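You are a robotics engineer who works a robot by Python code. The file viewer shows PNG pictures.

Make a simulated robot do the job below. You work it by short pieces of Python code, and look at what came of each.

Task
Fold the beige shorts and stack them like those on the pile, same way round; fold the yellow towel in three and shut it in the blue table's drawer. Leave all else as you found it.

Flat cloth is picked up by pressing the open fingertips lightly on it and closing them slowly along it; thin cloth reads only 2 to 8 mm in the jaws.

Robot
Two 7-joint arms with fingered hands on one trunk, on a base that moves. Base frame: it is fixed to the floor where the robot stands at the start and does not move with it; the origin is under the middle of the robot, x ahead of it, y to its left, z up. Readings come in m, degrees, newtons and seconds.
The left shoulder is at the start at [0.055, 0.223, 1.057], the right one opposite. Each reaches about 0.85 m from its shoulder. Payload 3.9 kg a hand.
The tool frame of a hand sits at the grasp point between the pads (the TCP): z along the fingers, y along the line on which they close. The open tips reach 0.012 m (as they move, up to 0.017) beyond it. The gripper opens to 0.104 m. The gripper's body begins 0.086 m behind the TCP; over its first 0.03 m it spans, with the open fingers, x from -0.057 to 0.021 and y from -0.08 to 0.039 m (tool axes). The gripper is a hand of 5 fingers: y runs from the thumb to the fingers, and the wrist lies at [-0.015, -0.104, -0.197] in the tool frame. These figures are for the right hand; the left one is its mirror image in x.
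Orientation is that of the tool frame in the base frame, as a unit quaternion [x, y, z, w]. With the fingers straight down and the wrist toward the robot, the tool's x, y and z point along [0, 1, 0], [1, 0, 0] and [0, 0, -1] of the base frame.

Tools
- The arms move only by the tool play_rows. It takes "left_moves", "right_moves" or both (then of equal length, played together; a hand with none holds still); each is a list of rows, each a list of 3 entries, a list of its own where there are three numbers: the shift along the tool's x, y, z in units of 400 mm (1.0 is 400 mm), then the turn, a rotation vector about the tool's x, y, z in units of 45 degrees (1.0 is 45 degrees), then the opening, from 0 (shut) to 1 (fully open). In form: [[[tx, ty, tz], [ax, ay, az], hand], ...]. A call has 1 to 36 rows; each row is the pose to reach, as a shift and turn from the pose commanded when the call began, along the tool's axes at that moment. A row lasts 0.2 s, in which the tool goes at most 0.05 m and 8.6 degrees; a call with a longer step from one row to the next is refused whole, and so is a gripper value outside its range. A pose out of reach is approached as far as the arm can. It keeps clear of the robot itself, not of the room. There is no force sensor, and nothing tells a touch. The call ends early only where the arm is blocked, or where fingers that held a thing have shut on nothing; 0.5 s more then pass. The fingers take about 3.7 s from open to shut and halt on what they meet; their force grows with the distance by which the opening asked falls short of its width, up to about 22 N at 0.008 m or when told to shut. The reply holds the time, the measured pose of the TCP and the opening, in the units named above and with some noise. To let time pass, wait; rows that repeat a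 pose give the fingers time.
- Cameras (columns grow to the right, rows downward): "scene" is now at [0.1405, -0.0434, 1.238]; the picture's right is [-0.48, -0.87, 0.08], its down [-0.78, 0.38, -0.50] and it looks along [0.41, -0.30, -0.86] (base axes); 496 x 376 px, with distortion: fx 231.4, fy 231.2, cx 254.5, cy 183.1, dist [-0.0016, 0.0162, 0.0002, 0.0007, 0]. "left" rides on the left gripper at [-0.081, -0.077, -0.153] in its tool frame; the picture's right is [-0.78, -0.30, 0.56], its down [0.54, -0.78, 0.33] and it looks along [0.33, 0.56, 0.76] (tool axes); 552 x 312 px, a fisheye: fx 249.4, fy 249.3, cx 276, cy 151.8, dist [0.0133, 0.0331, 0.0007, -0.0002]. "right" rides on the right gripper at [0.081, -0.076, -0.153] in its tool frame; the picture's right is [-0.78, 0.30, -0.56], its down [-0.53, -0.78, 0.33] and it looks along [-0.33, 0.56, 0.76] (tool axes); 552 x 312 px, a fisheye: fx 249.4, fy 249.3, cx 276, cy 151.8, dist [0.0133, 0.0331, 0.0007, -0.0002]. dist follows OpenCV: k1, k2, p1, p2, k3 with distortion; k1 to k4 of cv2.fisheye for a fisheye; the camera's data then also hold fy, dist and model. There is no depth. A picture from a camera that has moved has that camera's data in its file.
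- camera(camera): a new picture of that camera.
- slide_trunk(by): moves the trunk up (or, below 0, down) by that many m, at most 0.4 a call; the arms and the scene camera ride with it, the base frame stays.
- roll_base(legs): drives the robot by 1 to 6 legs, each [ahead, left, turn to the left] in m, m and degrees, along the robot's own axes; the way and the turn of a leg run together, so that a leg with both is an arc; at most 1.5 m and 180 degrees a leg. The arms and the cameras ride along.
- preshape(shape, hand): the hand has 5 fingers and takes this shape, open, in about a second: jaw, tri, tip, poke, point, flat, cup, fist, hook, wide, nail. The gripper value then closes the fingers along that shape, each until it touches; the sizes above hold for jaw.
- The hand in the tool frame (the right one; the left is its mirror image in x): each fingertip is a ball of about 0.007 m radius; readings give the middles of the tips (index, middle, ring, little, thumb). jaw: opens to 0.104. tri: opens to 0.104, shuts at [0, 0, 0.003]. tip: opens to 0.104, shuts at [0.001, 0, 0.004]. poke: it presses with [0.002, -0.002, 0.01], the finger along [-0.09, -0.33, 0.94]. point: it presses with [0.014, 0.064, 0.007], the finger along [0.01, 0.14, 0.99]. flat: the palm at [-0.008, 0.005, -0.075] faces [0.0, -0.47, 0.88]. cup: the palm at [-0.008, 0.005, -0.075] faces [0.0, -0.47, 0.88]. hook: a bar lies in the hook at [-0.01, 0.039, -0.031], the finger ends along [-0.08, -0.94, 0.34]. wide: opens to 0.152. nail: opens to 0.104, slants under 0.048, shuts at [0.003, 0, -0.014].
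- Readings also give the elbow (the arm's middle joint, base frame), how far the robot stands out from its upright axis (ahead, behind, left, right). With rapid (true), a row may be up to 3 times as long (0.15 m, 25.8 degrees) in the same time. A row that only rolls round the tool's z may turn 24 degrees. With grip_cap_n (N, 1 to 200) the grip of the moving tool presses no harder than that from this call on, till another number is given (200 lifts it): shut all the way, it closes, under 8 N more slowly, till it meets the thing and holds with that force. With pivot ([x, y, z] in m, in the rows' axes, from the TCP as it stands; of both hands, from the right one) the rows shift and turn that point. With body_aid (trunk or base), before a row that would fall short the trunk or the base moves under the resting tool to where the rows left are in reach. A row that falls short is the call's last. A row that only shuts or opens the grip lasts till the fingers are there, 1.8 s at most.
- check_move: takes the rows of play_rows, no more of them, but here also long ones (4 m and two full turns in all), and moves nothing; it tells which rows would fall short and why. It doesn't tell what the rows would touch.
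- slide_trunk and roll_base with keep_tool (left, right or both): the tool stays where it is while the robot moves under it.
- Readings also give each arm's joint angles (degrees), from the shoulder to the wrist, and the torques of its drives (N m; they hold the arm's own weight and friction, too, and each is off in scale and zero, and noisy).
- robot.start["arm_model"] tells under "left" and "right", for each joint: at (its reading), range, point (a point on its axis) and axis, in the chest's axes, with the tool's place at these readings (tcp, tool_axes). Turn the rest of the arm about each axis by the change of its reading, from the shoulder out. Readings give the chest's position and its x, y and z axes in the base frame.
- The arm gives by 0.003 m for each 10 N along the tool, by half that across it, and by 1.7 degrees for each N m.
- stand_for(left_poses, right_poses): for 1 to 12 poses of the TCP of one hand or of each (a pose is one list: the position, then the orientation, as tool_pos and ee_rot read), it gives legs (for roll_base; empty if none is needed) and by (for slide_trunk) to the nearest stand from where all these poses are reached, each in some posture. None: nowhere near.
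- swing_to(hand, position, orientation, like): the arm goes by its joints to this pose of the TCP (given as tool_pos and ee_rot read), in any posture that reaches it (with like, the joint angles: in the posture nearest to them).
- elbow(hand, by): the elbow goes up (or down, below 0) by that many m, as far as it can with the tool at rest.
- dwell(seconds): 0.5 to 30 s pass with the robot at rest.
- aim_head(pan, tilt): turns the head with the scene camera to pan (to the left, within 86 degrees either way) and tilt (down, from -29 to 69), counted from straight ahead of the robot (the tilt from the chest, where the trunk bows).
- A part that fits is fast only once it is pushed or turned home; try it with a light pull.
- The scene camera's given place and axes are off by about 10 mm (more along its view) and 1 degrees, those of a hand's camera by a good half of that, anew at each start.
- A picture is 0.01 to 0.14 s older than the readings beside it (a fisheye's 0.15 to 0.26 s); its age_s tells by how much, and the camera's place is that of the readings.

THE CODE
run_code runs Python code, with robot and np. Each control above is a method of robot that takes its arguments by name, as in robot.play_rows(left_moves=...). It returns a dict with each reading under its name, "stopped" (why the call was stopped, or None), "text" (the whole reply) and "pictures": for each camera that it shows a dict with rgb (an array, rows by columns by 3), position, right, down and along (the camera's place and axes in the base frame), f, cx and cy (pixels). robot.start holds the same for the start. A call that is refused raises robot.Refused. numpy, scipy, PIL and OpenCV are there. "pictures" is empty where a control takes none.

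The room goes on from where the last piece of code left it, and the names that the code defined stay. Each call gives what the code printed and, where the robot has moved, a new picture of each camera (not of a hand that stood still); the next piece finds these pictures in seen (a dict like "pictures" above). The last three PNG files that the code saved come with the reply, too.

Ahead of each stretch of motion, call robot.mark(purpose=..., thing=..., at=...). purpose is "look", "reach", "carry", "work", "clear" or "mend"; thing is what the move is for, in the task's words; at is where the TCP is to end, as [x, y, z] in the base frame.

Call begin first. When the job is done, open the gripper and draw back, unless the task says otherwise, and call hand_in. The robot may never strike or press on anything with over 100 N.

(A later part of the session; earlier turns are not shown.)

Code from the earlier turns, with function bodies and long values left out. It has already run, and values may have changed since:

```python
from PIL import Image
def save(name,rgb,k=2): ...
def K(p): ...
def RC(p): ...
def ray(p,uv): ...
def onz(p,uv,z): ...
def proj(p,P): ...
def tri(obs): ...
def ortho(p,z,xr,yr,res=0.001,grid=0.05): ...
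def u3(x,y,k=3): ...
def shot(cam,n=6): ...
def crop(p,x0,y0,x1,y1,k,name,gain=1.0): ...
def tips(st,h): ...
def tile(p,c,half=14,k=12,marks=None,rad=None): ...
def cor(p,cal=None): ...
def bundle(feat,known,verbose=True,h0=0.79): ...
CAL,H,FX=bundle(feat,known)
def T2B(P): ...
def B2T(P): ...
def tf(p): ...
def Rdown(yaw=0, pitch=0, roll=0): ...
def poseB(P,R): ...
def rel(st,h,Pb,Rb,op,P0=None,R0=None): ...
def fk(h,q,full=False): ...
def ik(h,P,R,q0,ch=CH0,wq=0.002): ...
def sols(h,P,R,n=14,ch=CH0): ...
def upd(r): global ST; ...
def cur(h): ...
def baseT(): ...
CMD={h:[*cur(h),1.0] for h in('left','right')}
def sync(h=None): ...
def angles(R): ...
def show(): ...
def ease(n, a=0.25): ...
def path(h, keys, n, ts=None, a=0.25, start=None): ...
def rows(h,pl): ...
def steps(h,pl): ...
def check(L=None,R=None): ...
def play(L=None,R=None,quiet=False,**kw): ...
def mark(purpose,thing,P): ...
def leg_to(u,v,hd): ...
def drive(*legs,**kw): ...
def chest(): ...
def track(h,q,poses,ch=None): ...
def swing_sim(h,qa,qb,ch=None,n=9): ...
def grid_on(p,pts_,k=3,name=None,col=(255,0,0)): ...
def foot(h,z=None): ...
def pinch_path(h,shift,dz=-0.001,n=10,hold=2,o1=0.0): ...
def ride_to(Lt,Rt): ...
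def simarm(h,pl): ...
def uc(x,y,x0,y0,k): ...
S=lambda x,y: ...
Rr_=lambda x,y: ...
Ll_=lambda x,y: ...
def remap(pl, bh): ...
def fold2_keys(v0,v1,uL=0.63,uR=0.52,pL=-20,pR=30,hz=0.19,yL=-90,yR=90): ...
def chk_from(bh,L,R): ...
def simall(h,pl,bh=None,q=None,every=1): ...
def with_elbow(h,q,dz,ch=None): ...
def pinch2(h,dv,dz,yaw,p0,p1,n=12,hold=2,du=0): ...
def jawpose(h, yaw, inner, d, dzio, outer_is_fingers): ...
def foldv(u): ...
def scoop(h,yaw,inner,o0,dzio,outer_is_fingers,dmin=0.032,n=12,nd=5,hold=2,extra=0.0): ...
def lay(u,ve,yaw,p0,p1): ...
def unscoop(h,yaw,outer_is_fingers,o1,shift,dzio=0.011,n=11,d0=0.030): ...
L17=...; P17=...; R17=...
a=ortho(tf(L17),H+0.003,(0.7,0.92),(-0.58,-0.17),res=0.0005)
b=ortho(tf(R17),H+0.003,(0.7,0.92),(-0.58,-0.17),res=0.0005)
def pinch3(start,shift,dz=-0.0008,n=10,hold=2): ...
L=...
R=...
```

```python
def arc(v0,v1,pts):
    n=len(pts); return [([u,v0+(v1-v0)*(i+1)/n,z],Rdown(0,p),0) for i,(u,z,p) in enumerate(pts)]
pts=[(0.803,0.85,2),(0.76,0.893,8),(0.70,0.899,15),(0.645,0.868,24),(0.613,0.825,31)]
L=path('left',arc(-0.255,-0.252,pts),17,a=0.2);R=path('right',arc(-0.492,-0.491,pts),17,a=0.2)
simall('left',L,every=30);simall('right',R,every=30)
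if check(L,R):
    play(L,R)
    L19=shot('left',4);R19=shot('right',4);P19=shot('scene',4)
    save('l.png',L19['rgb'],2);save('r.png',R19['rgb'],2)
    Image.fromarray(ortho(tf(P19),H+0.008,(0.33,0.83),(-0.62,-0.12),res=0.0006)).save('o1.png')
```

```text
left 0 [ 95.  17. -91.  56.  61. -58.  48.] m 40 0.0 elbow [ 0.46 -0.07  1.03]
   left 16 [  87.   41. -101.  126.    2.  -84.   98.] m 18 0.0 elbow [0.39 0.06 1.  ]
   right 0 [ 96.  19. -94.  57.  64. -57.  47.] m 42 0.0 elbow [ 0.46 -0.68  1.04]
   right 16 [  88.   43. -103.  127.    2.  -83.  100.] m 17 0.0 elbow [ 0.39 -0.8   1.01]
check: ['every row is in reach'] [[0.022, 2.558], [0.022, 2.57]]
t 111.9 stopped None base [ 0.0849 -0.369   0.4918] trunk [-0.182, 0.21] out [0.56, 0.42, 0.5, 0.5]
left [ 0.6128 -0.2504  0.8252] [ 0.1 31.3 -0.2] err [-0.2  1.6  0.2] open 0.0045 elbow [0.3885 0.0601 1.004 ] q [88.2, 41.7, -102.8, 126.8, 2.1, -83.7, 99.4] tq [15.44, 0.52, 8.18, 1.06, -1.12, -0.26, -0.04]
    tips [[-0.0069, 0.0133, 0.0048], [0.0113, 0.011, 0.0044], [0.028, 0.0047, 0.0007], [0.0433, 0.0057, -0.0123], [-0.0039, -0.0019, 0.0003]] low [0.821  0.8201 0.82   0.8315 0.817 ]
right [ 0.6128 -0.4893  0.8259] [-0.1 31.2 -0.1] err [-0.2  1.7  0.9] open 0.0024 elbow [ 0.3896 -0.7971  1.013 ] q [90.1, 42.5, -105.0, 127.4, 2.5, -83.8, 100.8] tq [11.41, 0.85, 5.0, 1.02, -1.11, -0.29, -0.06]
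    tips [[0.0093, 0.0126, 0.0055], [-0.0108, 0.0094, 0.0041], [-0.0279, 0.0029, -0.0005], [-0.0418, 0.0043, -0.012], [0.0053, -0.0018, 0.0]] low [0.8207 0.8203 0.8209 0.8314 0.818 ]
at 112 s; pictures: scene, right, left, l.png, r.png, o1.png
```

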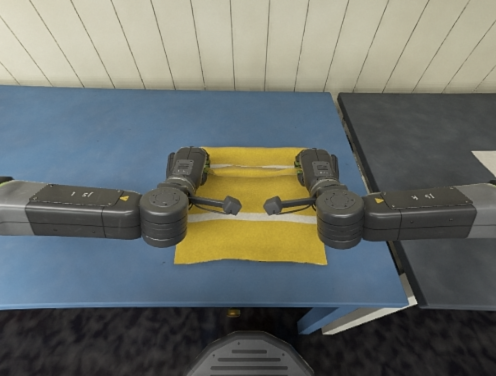

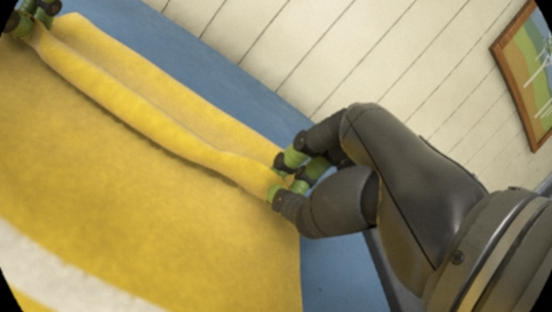

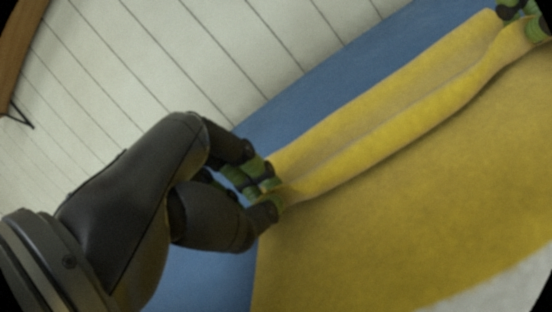

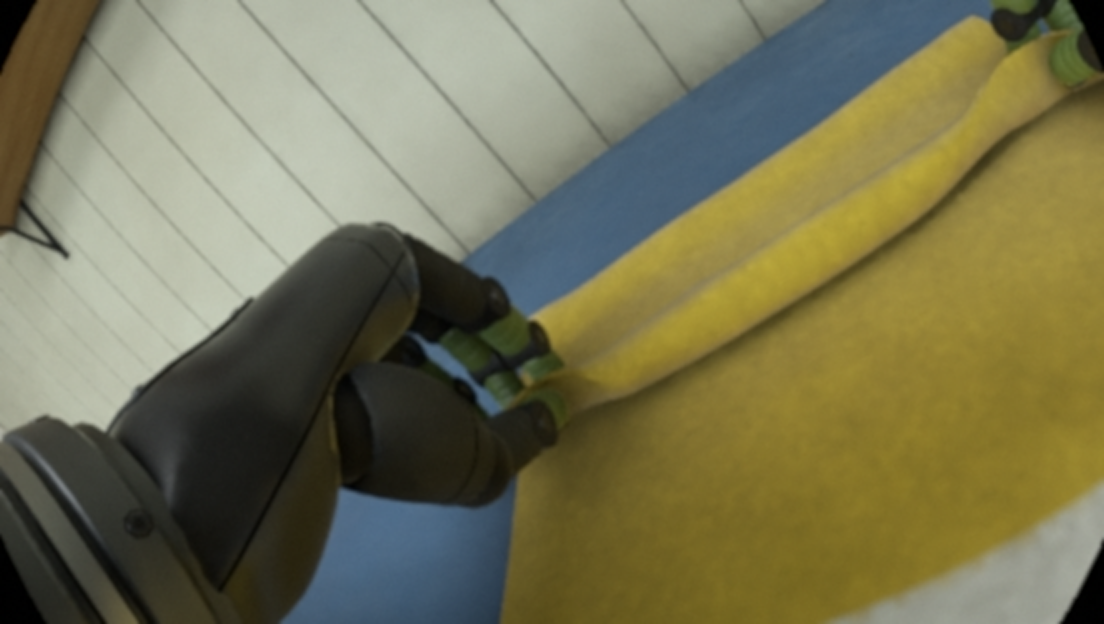

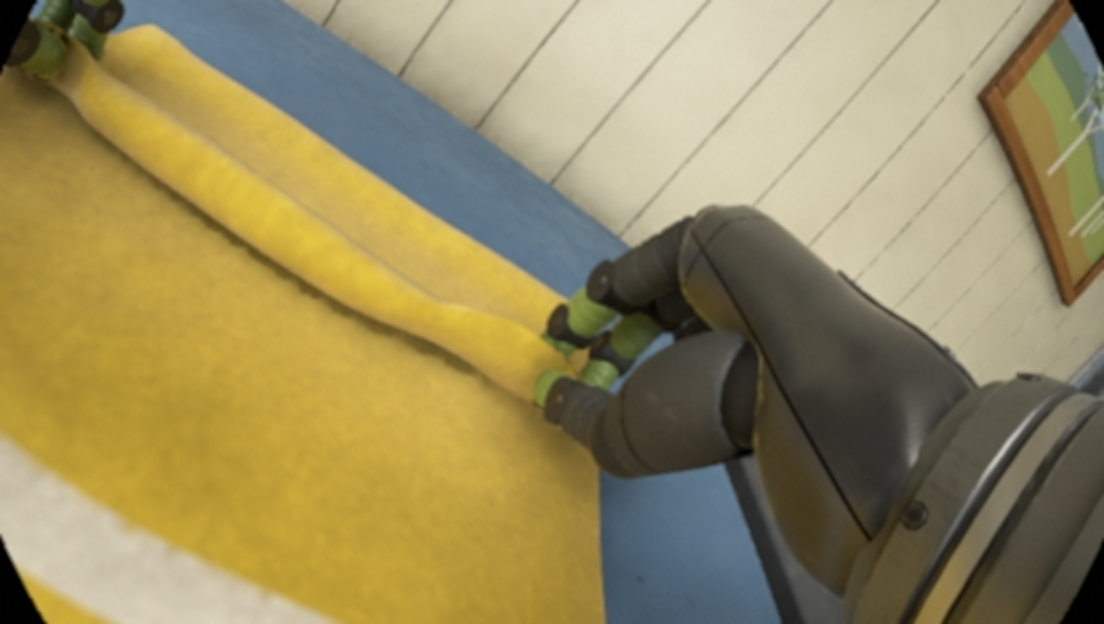

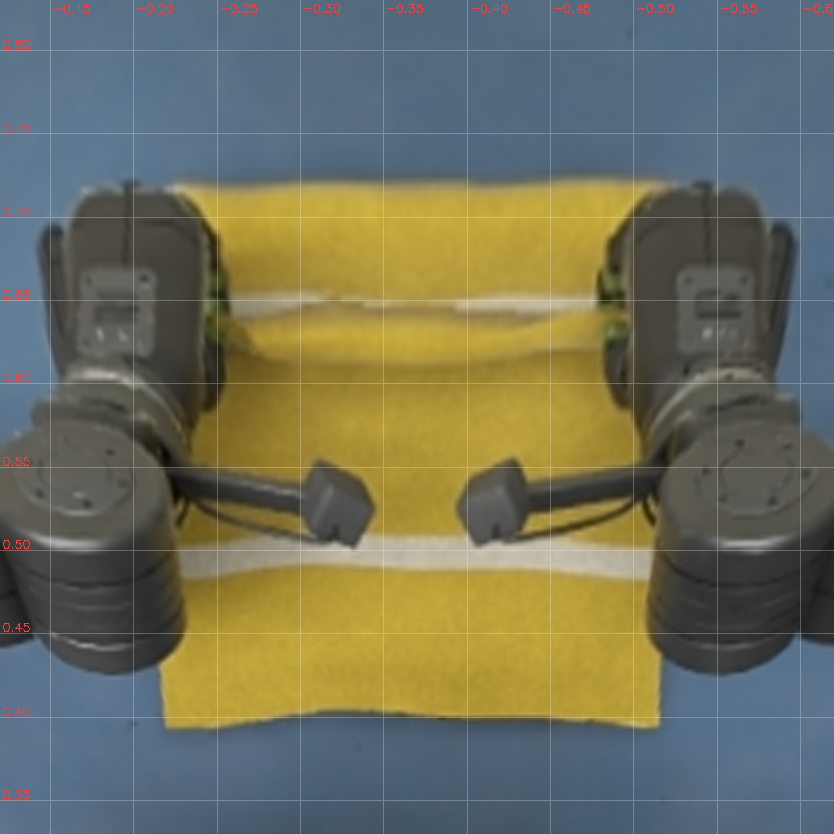

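```python
mark('clear','yellow towel',[0.53,-0.49,0.87])
def sweep(v,dv):
    return [([0.611,v,0.825],Rdown(0,17),0.2),([0.603,v,0.823],Rdown(0,4),0.35),([0.565,v+dv*.6,0.822],Rdown(0,0),0.42),([0.535,v+dv,0.825],Rdown(0,0),0.42),([0.525,v+dv,0.84],Rdown(0,0),0.42),([0.525,v+dv,0.87],Rdown(0,0),0.42)]
ts=[0.22,0.42,0.62,0.78,0.87,1]
L=path('left',sweep(-0.252,-0.004),17,ts=ts,a=0.1);R=path('right',sweep(-0.491,0.003),17,ts=ts,a=0.1)
simall('left',L,every=30);simall('right',R,every=30)
if check(L,R):
    play(L,R)
    L20=shot('left',4);R20=shot('right',4);P20=shot('scene',4)
    save('l.png',L20['rgb'],2);save('r.png',R20['rgb'],2)
    Image.fromarray(ortho(tf(P20),H+0.006,(0.33,0.83),(-0.62,-0.12),res=0.0006)).save('o1.png')
```

```text
left 0 [  89.   41. -102.  126.    5.  -83.   98.] m 18 0.0 elbow [0.39 0.06 1.01]
   left 16 [101.  42. -90. 131.  55. -89.  89.] m 13 0.0 elbow [0.39 0.06 1.07]
   right 0 [  91.   43. -104.  127.    5.  -82.  100.] m 17 0.0 elbow [ 0.39 -0.8   1.02]
   right 16 [104.  45. -93. 132.  56. -86.  89.] m 12 0.0 elbow [ 0.39 -0.8   1.08]
check: ['every row is in reach'] [[0.014, 4.121], [0.014, 4.121]]
t 115.7 stopped None base [ 0.0849 -0.369   0.4918] trunk [-0.182, 0.21] out [0.51, 0.42, 0.49, 0.5]
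left [ 0.5239 -0.254   0.8703] [-0.  -0.  -0.3] err [-1.1  2.   0.3] open 0.0435 elbow [0.3904 0.0638 1.069 ] q [101.3, 42.7, -90.2, 131.4, 55.1, -88.8, 89.1] tq [15.78, 0.37, 8.36, -0.6, -0.78, -0.08, 0.0]
    tips [[-0.0065, 0.0282, 0.0033], [0.0117, 0.0291, 0.0032], [0.027, 0.0285, -0.0007], [0.0429, 0.0314, -0.0119], [-0.0002, -0.0295, 0.003]] low [0.86   0.86   0.8638 0.8749 0.8603]
right [ 0.5245 -0.4866  0.8694] [-0.2  0.1 -0.2] err [-0.5  1.4 -0.6] open 0.0426 elbow [ 0.3884 -0.802   1.078 ] q [103.6, 43.8, -93.0, 132.0, 55.3, -87.5, 89.9] tq [12.06, -0.27, 5.32, -0.63, -0.71, -0.02, -0.07]
    tips [[0.0065, 0.0277, 0.0047], [-0.011, 0.0285, 0.0033], [-0.0281, 0.0293, -0.0006], [-0.0429, 0.0311, -0.0119], [0.0, -0.0302, 0.0028]] low [0.8577 0.8592 0.8632 0.8745 0.8595]
at 116 s; pictures: scene, right, left, l.png, r.png, o1.png
```

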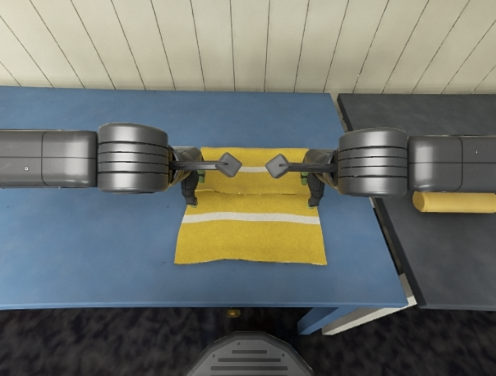

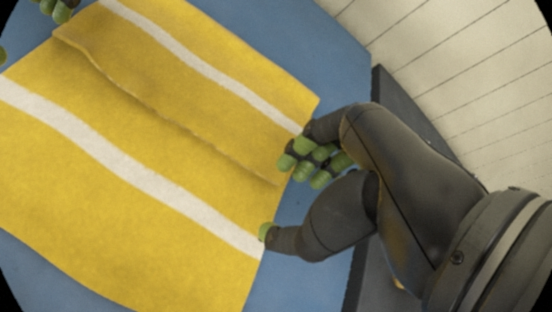

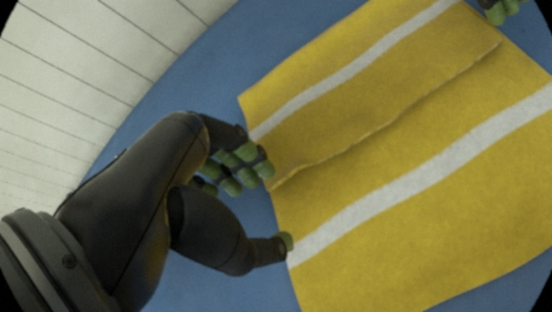

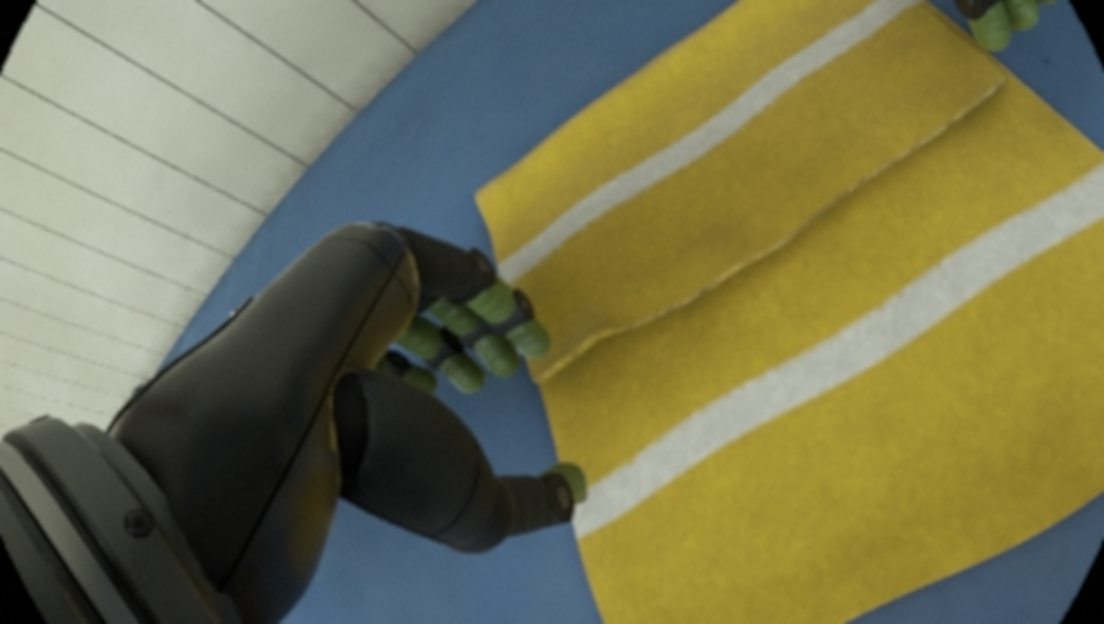

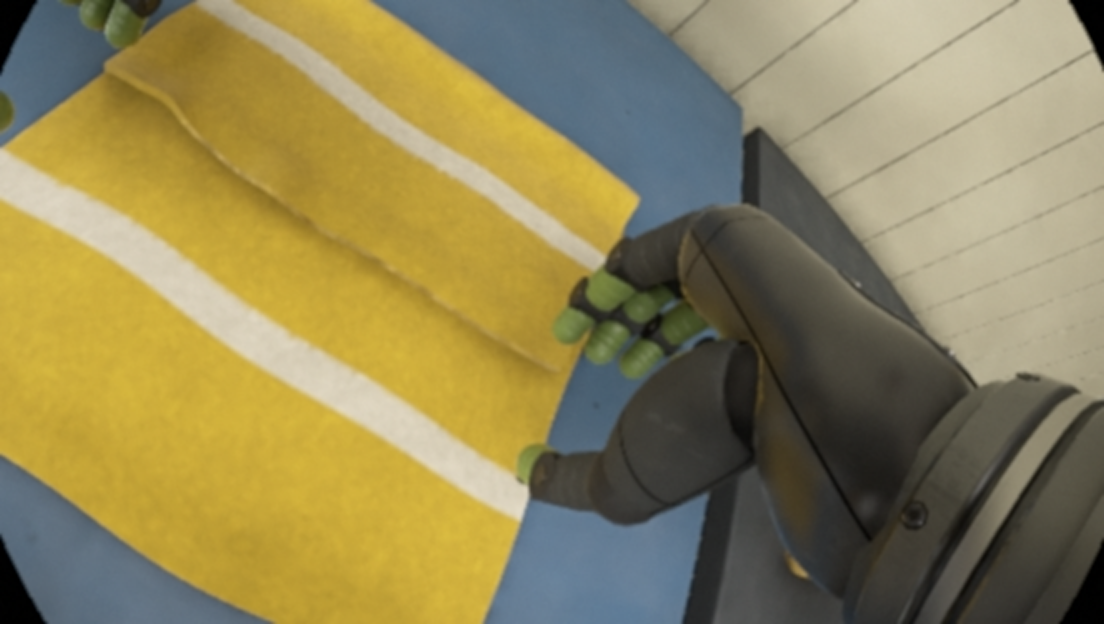

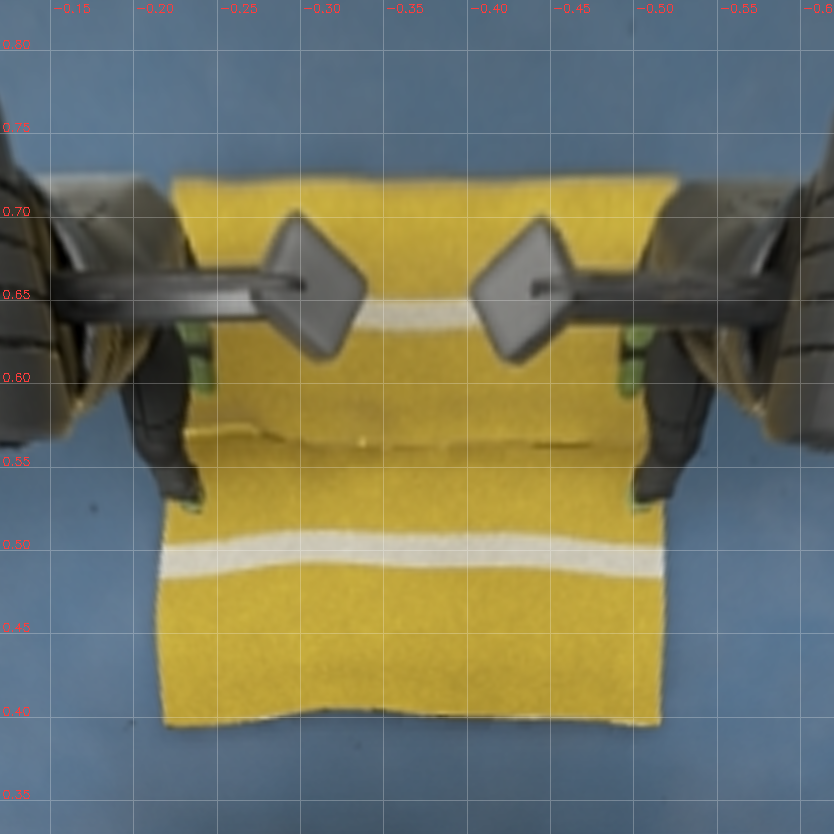

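```python
mark('reach','yellow towel',[0.42,-0.485,0.811])
drive([-0.085,0,0])
L21=shot('left',4);R21=shot('right',4)
a=ortho(tf(L21),H+0.003,(0.35,0.75),(-0.58,-0.17),res=0.0006); b=ortho(tf(R21),H+0.003,(0.35,0.75),(-0.58,-0.17),res=0.0006)
Image.fromarray(np.hstack([a,b])).save('o2.png')
L=path('left',[([0.421,-0.251,0.83],Rdown(),0.42),([0.42,-0.251,0.811],Rdown(0,1.5),0.42)],7,ts=[0.62,1])
R=path('right',[([0.421,-0.485,0.83],Rdown(),0.42),([0.42,-0.485,0.811],Rdown(0,1.5),0.42)],7,ts=[0.62,1])
simall('left',L,every=30);simall('right',R,every=30);check(L,R)
```

```text
t 117.4 stopped None base [ 0.0016 -0.3654  0.2918] trunk [-0.182, 0.209] out [0.51, 0.42, 0.49, 0.5]
left [ 0.4405 -0.2541  0.8697] [ 0.1 -0.1 -0.2] err [0. 0. 0.] open 0.0435 elbow [0.3062 0.0637 1.068 ] q [101.2, 42.7, -90.3, 131.3, 55.0, -88.7, 89.0] tq [15.19, -0.27, 8.31, -0.47, -0.7, 0.05, 0.01]
    tips [[-0.0065, 0.0282, 0.0033], [0.0117, 0.0291, 0.0032], [0.027, 0.0285, -0.0007], [0.0429, 0.0314, -0.0119], [-0.0002, -0.0295, 0.003]] low [0.8594 0.8594 0.8632 0.8744 0.8598]
right [ 0.4407 -0.4868  0.8695] [-0.2  0.1 -0.2] err [0. 0. 0.] open 0.0427 elbow [ 0.3043 -0.8021  1.078 ] q [103.7, 43.8, -93.0, 131.9, 55.3, -87.5, 89.9] tq [11.5, -0.25, 5.24, -0.44, -0.68, -0.02, -0.05]
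    tips [[0.0065, 0.0277, 0.0047], [-0.011, 0.0285, 0.0033], [-0.0281, 0.0293, -0.0006], [-0.0429, 0.0311, -0.0119], [0.0, -0.0302, 0.0028]] low [0.8578 0.8593 0.8633 0.8746 0.8596]
   left 0 [101.  42. -91. 132.  54. -89.  90.] m 12 0.0 elbow [0.31 0.06 1.06]
   left 6 [ 94.  43. -97. 135.  42. -88.  95.] m 9 0.0 elbow [0.3  0.07 1.03]
   right 0 [103.  44. -94. 132.  54. -87.  90.] m 12 0.0 elbow [ 0.3  -0.8   1.07]
   right 6 [ 96.  44. -99. 136.  42. -87.  96.] m 8 0.0 elbow [ 0.31 -0.8   1.04]
check: ['every row is in reach'] [[0.013, 0.642], [0.013, 0.642]]
at 117 s; pictures: scene, right, left, o2.png
```

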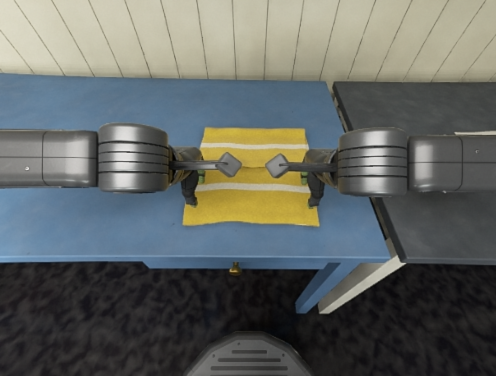

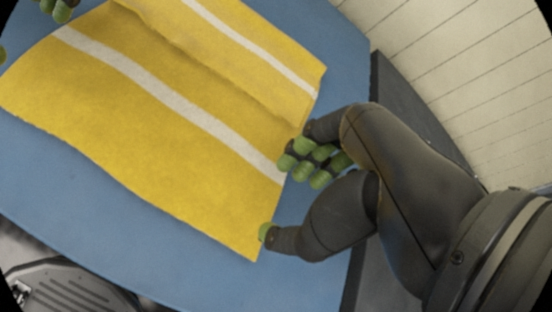

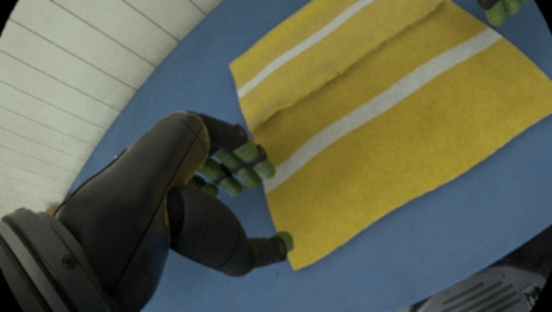

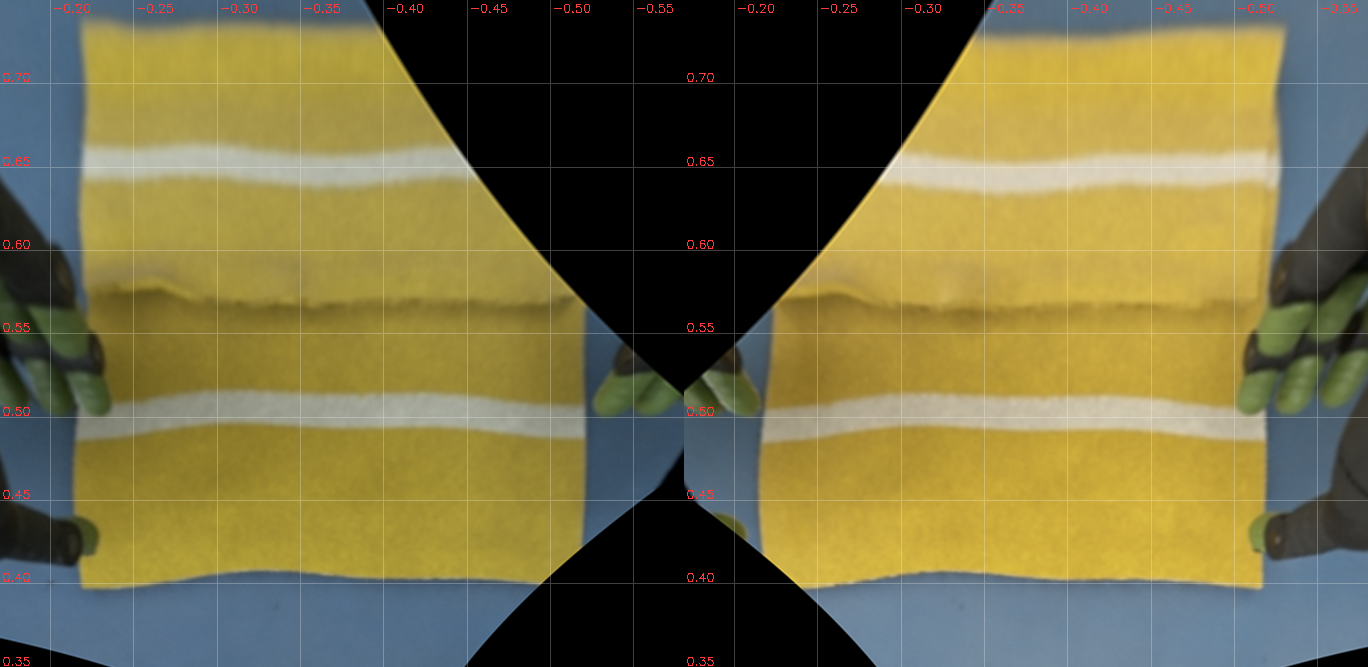

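```python
L=path('left',[([0.424,-0.251,0.83],Rdown(0,3),0.42),([0.423,-0.251,0.8105],Rdown(0,3.5),0.42)],7,ts=[0.62,1])
R=path('right',[([0.424,-0.486,0.83],Rdown(0,3),0.42),([0.423,-0.486,0.8105],Rdown(0,3.5),0.42)],7,ts=[0.62,1])
if check(L,R):
    play(L,R)
    mark('work','yellow towel',[0.665,-0.49,0.828])
    def pin(h):
        P,R,o=CMD[h]; out=[]
        for i in range(1,11):
            s=i/10; out.append((P+np.array([0.016*s,0,-0.0005]),R,o*(1-s)))
        return out+[out[-1]]*2
    play(pin('left'),pin('right'))
    L22=shot('left',4);R22=shot('right',4);P22=shot('scene',4)
    crop(L22,180,30,552,312,3,'l.png',1.3);crop(R22,0,30,372,312,3,'r.png',1.3)
    Image.fromarray(ortho(tf(P22),H+0.006,(0.33,0.83),(-0.62,-0.12),res=0.0006)).save('o1.png')
```

```text
check: ['every row is in reach'] [[0.013, 0.877], [0.012, 0.807]]
t 119.2 stopped None base [ 0.0016 -0.3654  0.2918] trunk [-0.182, 0.209] out [0.49, 0.42, 0.5, 0.5]
left [ 0.422  -0.2515  0.8138] [ 0.   3.7 -0.2] err [-1.  -0.5  3.3] open 0.0442 elbow [0.3018 0.0668 1.03  ] q [92.9, 43.4, -96.4, 136.0, 38.7, -88.7, 95.2] tq [12.15, 0.63, 5.83, 0.37, -0.11, -0.04, -0.13]
    tips [[-0.0065, 0.0282, 0.0033], [0.0117, 0.0291, 0.0032], [0.027, 0.0285, -0.0007], [0.0429, 0.0314, -0.0119], [0.0011, -0.0285, 0.0026]] low [0.8053 0.8054 0.8092 0.8205 0.8024]
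right [ 0.422  -0.4858  0.8136] [ 0.3  3.6 -0.1] err [-1.   0.2  3.1] open 0.043 elbow [ 0.3043 -0.8021  1.04  ] q [95.3, 43.7, -98.9, 136.3, 39.3, -87.6, 96.3] tq [9.08, 0.32, 2.97, 0.33, 0.0, 0.1, -0.17]
    tips [[0.0059, 0.0294, 0.0039], [-0.011, 0.0285, 0.0033], [-0.0281, 0.0293, -0.0006], [-0.0429, 0.0311, -0.0119], [-0.0002, -0.0285, 0.0032]] low [0.8045 0.8051 0.8091 0.8205 0.8016]
t 122.0 stopped None base [ 0.0016 -0.3653  0.2918] trunk [-0.182, 0.209] out [0.49, 0.42, 0.5, 0.5]
left [ 0.438  -0.2516  0.8129] [ 0.   3.8 -0.4] err [-1.  -0.6  2.9] open 0.0139 elbow [0.3025 0.0656 1.033 ] q [93.8, 43.1, -97.0, 133.1, 39.1, -86.2, 93.8] tq [12.77, 0.7, 5.93, -0.12, -0.51, -0.19, -0.01]
    tips [[-0.006, 0.0144, 0.0033], [0.0111, 0.0137, 0.0026], [0.0276, 0.0096, -0.0002], [0.0434, 0.0109, -0.0116], [-0.0034, -0.0012, -0.0019]] low [0.8036 0.8041 0.8066 0.8179 0.8077]
right [ 0.4388 -0.4849  0.813 ] [-0.   4.   0.1] err [-0.2  1.1  3. ] open 0.0099 elbow [ 0.3057 -0.8003  1.042 ] q [96.0, 43.3, -99.4, 133.3, 39.4, -85.5, 95.3] tq [10.35, 0.92, 3.29, 0.27, -0.23, -0.38, -0.11]
    tips [[0.0046, 0.0138, 0.0044], [-0.0109, 0.011, 0.0029], [-0.0279, 0.0084, -0.0005], [-0.0425, 0.0095, -0.012], [0.0024, -0.0016, -0.0007]] low [0.8026 0.8039 0.807  0.8186 0.8066]
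at 122 s; pictures: scene, right, left, l.png, r.png, o1.png
```

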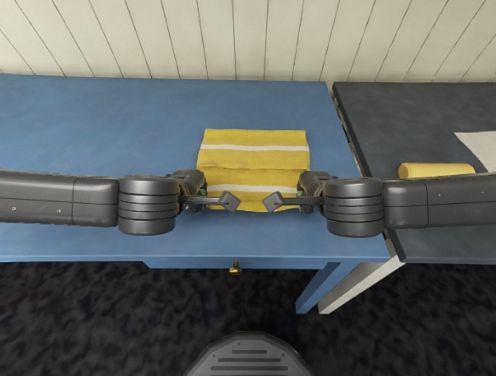

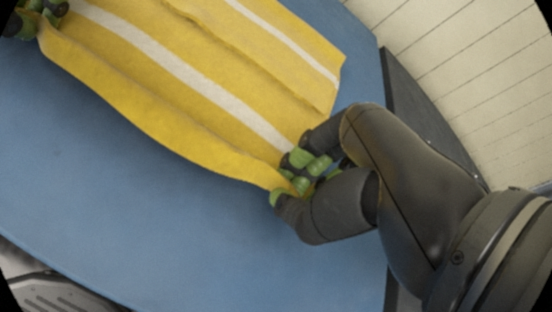

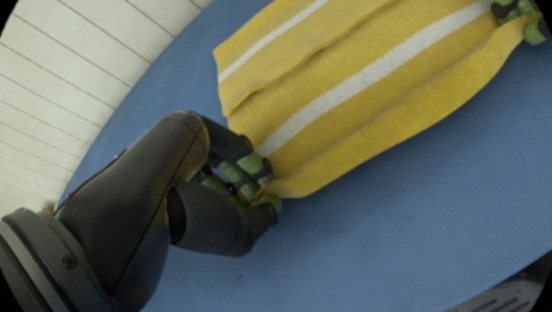

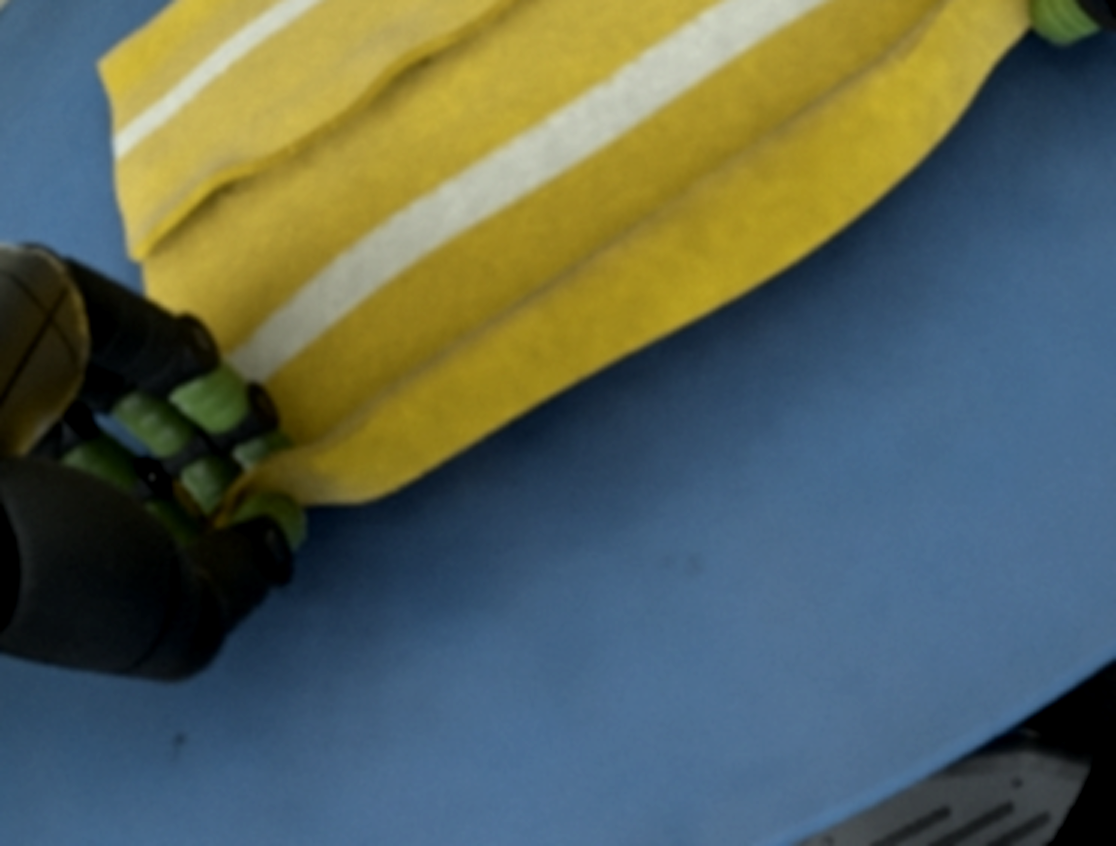

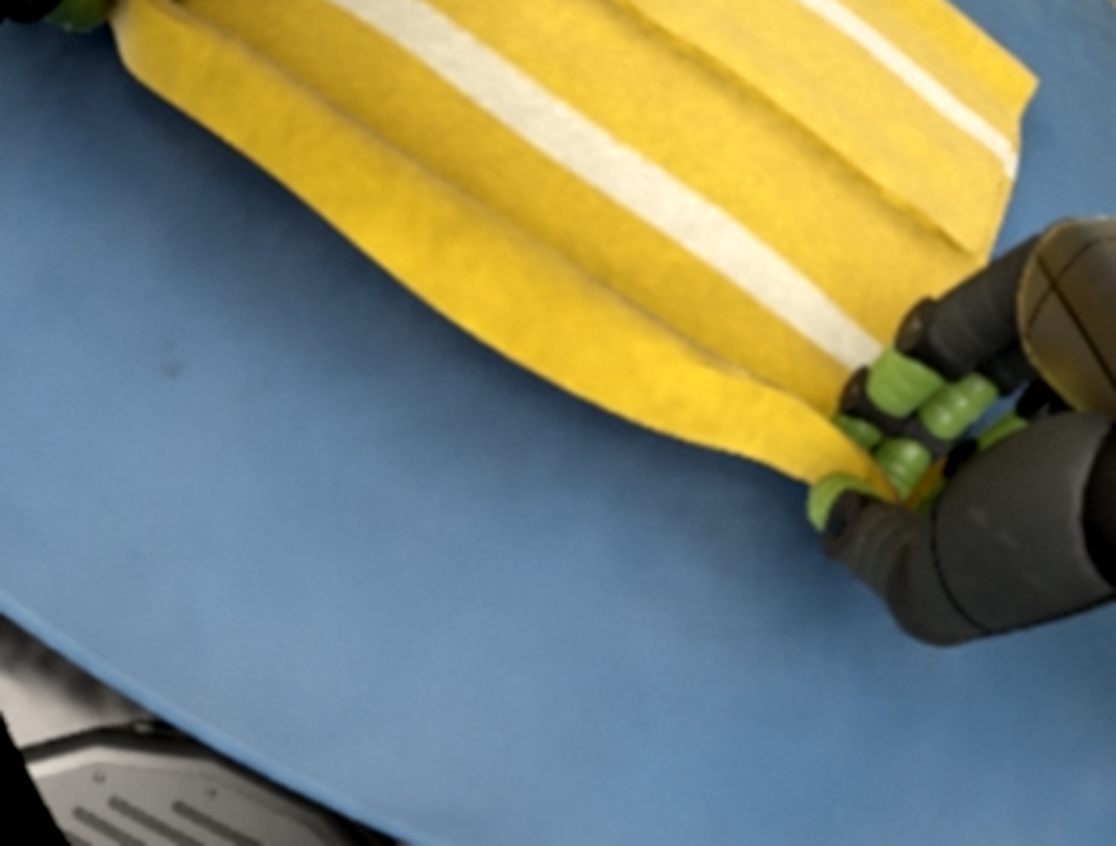

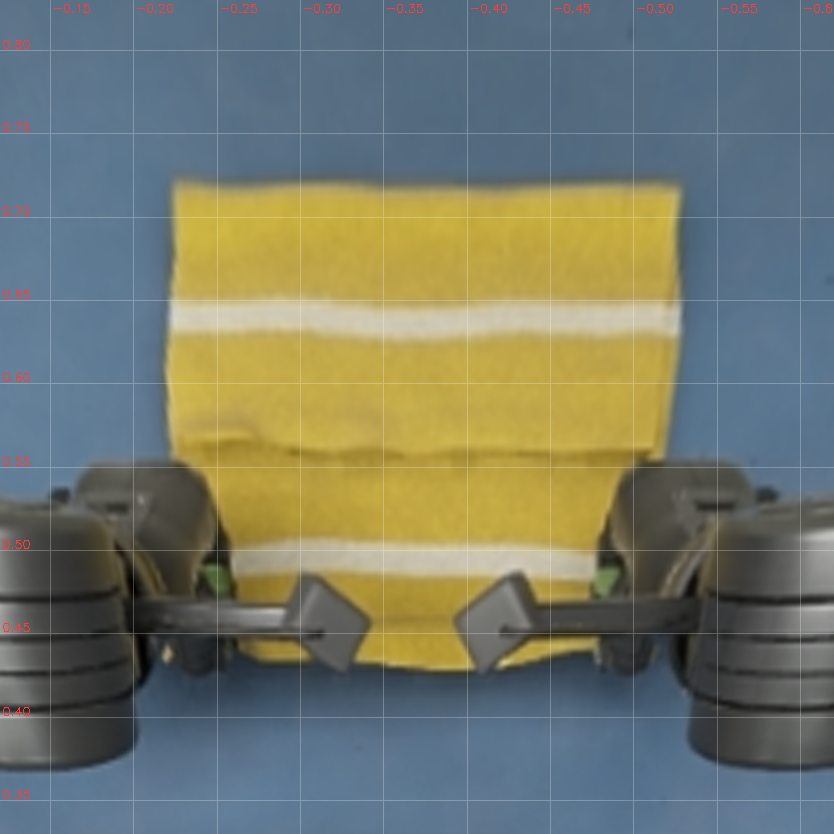

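```python
pts=[(0.455,0.848,0),(0.50,0.887,-6),(0.555,0.896,-13),(0.614,0.868,-21),(0.646,0.830,-27)]
L=path('left',arc(-0.251,-0.255,pts),17,a=0.2);R=path('right',arc(-0.486,-0.493,pts),17,a=0.2)
simall('left',L,every=30);simall('right',R,every=30)
if check(L,R):
    play(L,R)
    L23=shot('left',4);R23=shot('right',4);P23=shot('scene',4)
    save('l.png',L23['rgb'],2);save('r.png',R23['rgb'],2)
    Image.fromarray(ortho(tf(P23),H+0.01,(0.43,0.83),(-0.62,-0.12),res=0.0006)).save('o1.png')
```

```text
left 0 [ 94.  43. -96. 132.  41. -86.  93.] m 12 0.0 elbow [0.3  0.06 1.04]
   left 16 [ 97.  12. -87.  44.  81. -82.  33.] m 33 0.0 elbow [ 0.38 -0.1   1.05]
   right 0 [ 97.  44. -99. 132.  41. -84.  94.] m 12 0.0 elbow [ 0.3  -0.8   1.05]
   right 16 [ 98.  15. -89.  46.  84. -81.  32.] m 34 0.0 elbow [ 0.38 -0.65  1.05]
check: ['every row is in reach'] [[0.02, 2.284], [0.02, 2.284]]
t 126.0 stopped None base [ 0.0016 -0.3654  0.2918] trunk [-0.182, 0.209] out [0.73, 0.42, 0.35, 0.36]
left [ 0.6463 -0.2555  0.8308] [ -0.3 -26.8  -0.1] err [ 0.3 -0.5  0.8] open 0.0061 elbow [ 0.3756 -0.0888  1.052 ] q [97.8, 13.1, -86.9, 47.0, 81.5, -82.6, 33.8] tq [23.68, 0.84, 6.68, 0.21, -0.31, 0.21, 0.04]
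    tips [[-0.0085, 0.014, 0.0055], [0.0122, 0.0109, 0.0038], [0.0272, 0.0058, 0.0001], [0.0429, 0.0067, -0.0128], [-0.0037, -0.0021, -0.0004]] low [0.8126 0.8155 0.821  0.8321 0.8251]
right [ 0.6459 -0.4924  0.8298] [  0.2 -26.9   0.1] err [-0.1  0.6 -0.2] open 0.0054 elbow [ 0.3754 -0.6584  1.055 ] q [98.4, 15.5, -88.9, 49.0, 83.2, -81.7, 33.9] tq [19.17, 1.39, 3.8, 0.09, -0.33, 0.23, -0.02]
    tips [[0.0096, 0.0123, 0.0041], [-0.0108, 0.0105, 0.0039], [-0.0282, 0.0048, 0.0001], [-0.0429, 0.0061, -0.0125], [0.0031, -0.0031, 0.0002]] low [0.8136 0.8146 0.8205 0.8311 0.824 ]
at 126 s; pictures: scene, right, left, l.png, r.png, o1.png
```

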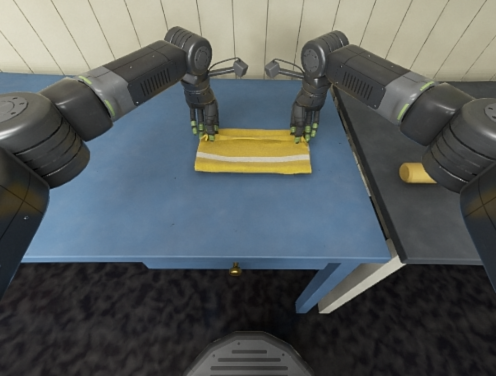

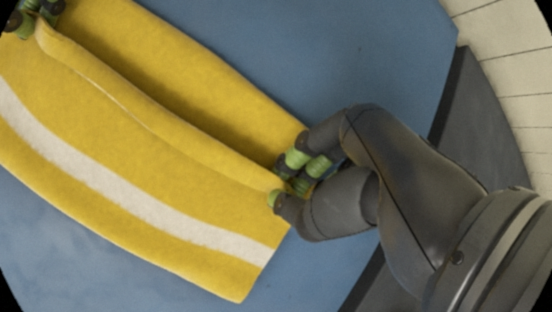

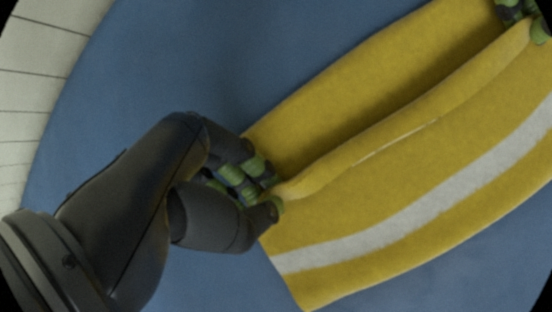

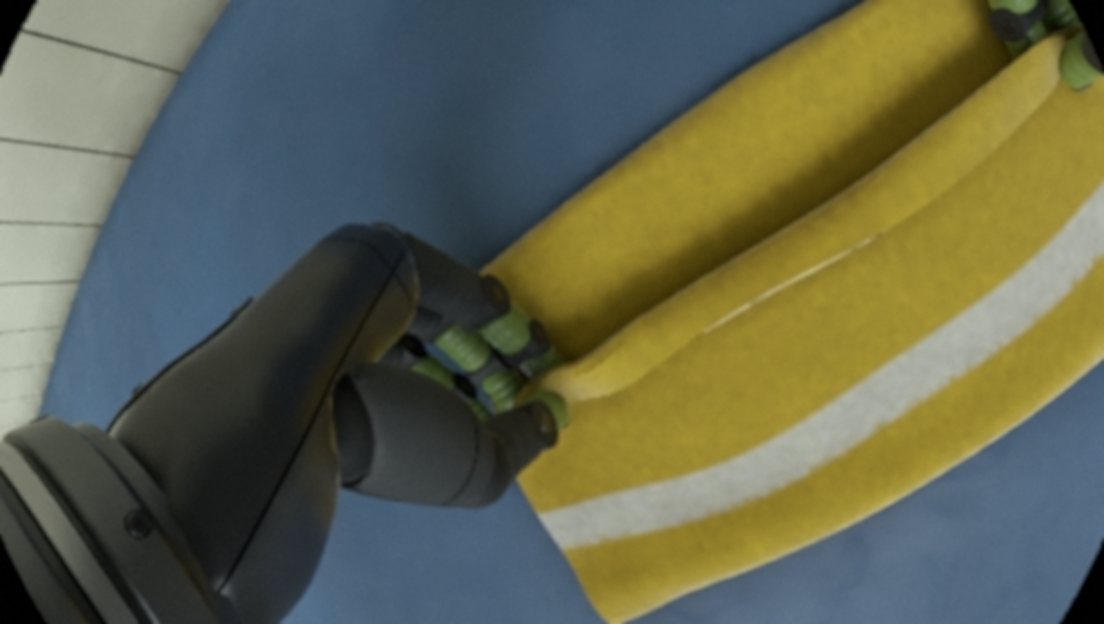

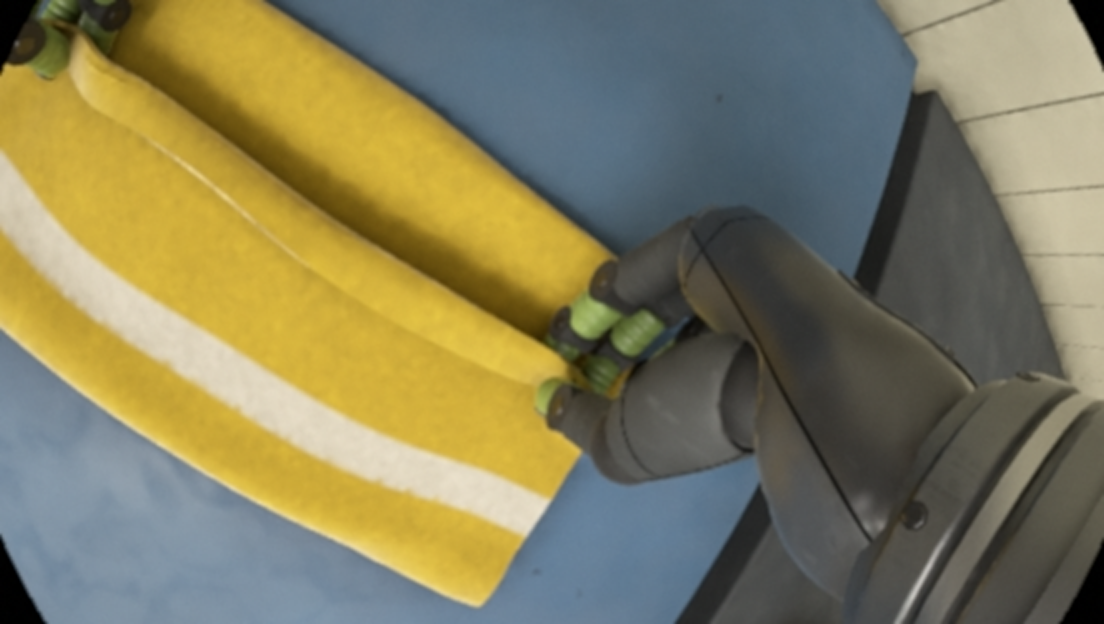

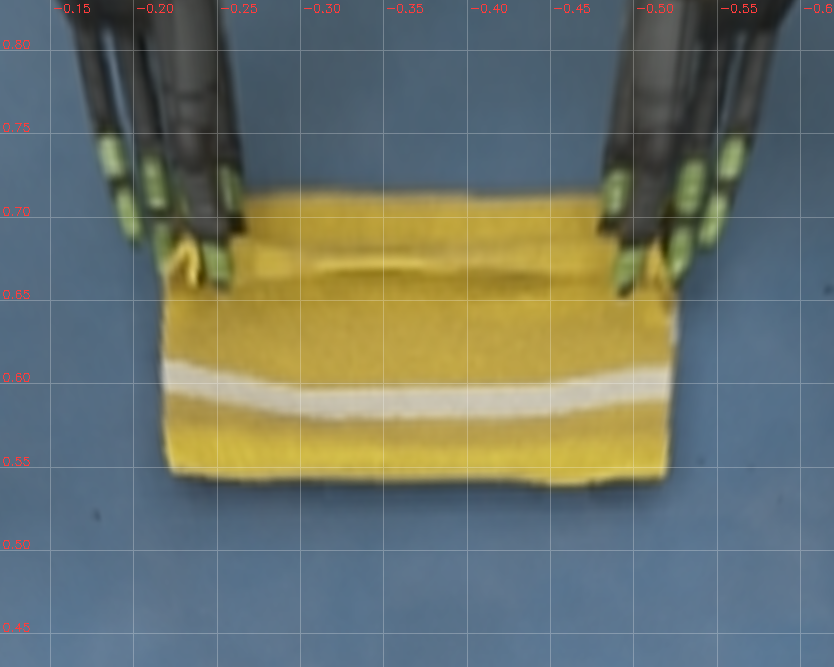

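```python
mark('clear','yellow towel',[0.735,-0.49,0.88])
def sweep2(v,dv):
    return [([0.654,v,0.829],Rdown(0,-13),0.03),([0.664,v,0.828],Rdown(0,4),0.22),([0.70,v+dv*.6,0.828],Rdown(0,8),0.32),([0.735,v+dv,0.832],Rdown(0,8),0.4),([0.745,v+dv,0.848],Rdown(0,8),0.45),([0.735,v+dv,0.885],Rdown(0,8),0.55)]
ts=[0.18,0.42,0.60,0.76,0.86,1]
L=path('left',sweep2(-0.255,-0.003),18,ts=ts,a=0.1);R=path('right',sweep2(-0.493,0.003),18,ts=ts,a=0.1)
simall('left',L,every=30);simall('right',R,every=30)
if check(L,R):
    play(L,R)
    L24=shot('left',4);R24=shot('right',4);P24=shot('scene',6)
    save('l.png',L24['rgb'],2);save('r.png',R24['rgb'],2)
    Image.fromarray(ortho(tf(P24),H+0.01,(0.43,0.83),(-0.62,-0.12),res=0.0006)).save('o1.png')
```

```text
left 0 [ 98.  14. -87.  50.  80. -81.  36.] m 34 0.0 elbow [ 0.38 -0.08  1.05]
   left 17 [100.  20. -89.  63.  56. -60.  52.] m 43 0.0 elbow [ 0.37 -0.05  1.06]
   right 0 [ 98.  17. -89.  51.  82. -80.  35.] m 35 0.0 elbow [ 0.38 -0.66  1.05]
   right 17 [100.  22. -91.  65.  57. -59.  52.] m 45 0.0 elbow [ 0.37 -0.69  1.06]
check: ['every row is in reach'] [[0.016, 4.657], [0.016, 4.657]]
t 130.1 stopped None base [ 0.0016 -0.3654  0.2918] trunk [-0.182, 0.209] out [0.8, 0.42, 0.38, 0.4]
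left [ 0.7352 -0.2578  0.8859] [-0.2  8.   0.1] err [0.2 0.2 0.9] open 0.0557 elbow [ 0.366  -0.0507  1.065 ] q [100.0, 20.0, -89.9, 63.4, 56.4, -59.5, 52.5] tq [23.73, -0.15, 8.61, -0.65, -0.54, 0.44, -0.03]
    tips [[-0.0062, 0.0353, 0.0042], [0.0109, 0.0347, 0.0031], [0.0277, 0.0364, 0.0001], [0.0427, 0.0381, -0.0122], [0.0, -0.0359, 0.0025]] low [0.8796 0.8807 0.8839 0.8963 0.8714]
right [ 0.7347 -0.4903  0.8853] [ 0.2  8.  -0.1] err [-0.3 -0.3  0.3] open 0.057 elbow [ 0.3647 -0.696   1.07  ] q [101.1, 22.3, -92.1, 64.9, 57.9, -58.3, 52.7] tq [18.84, -0.04, 5.66, -0.57, -0.49, 0.48, -0.12]
    tips [[0.0063, 0.0356, 0.0036], [-0.0108, 0.0359, 0.0039], [-0.0283, 0.0364, 0.0009], [-0.042, 0.0377, -0.0111], [0.0001, -0.0369, 0.0029]] low [0.8797 0.8794 0.8825 0.8946 0.8703]
at 130 s; pictures: scene, right, left, l.png, r.png, o1.png
```

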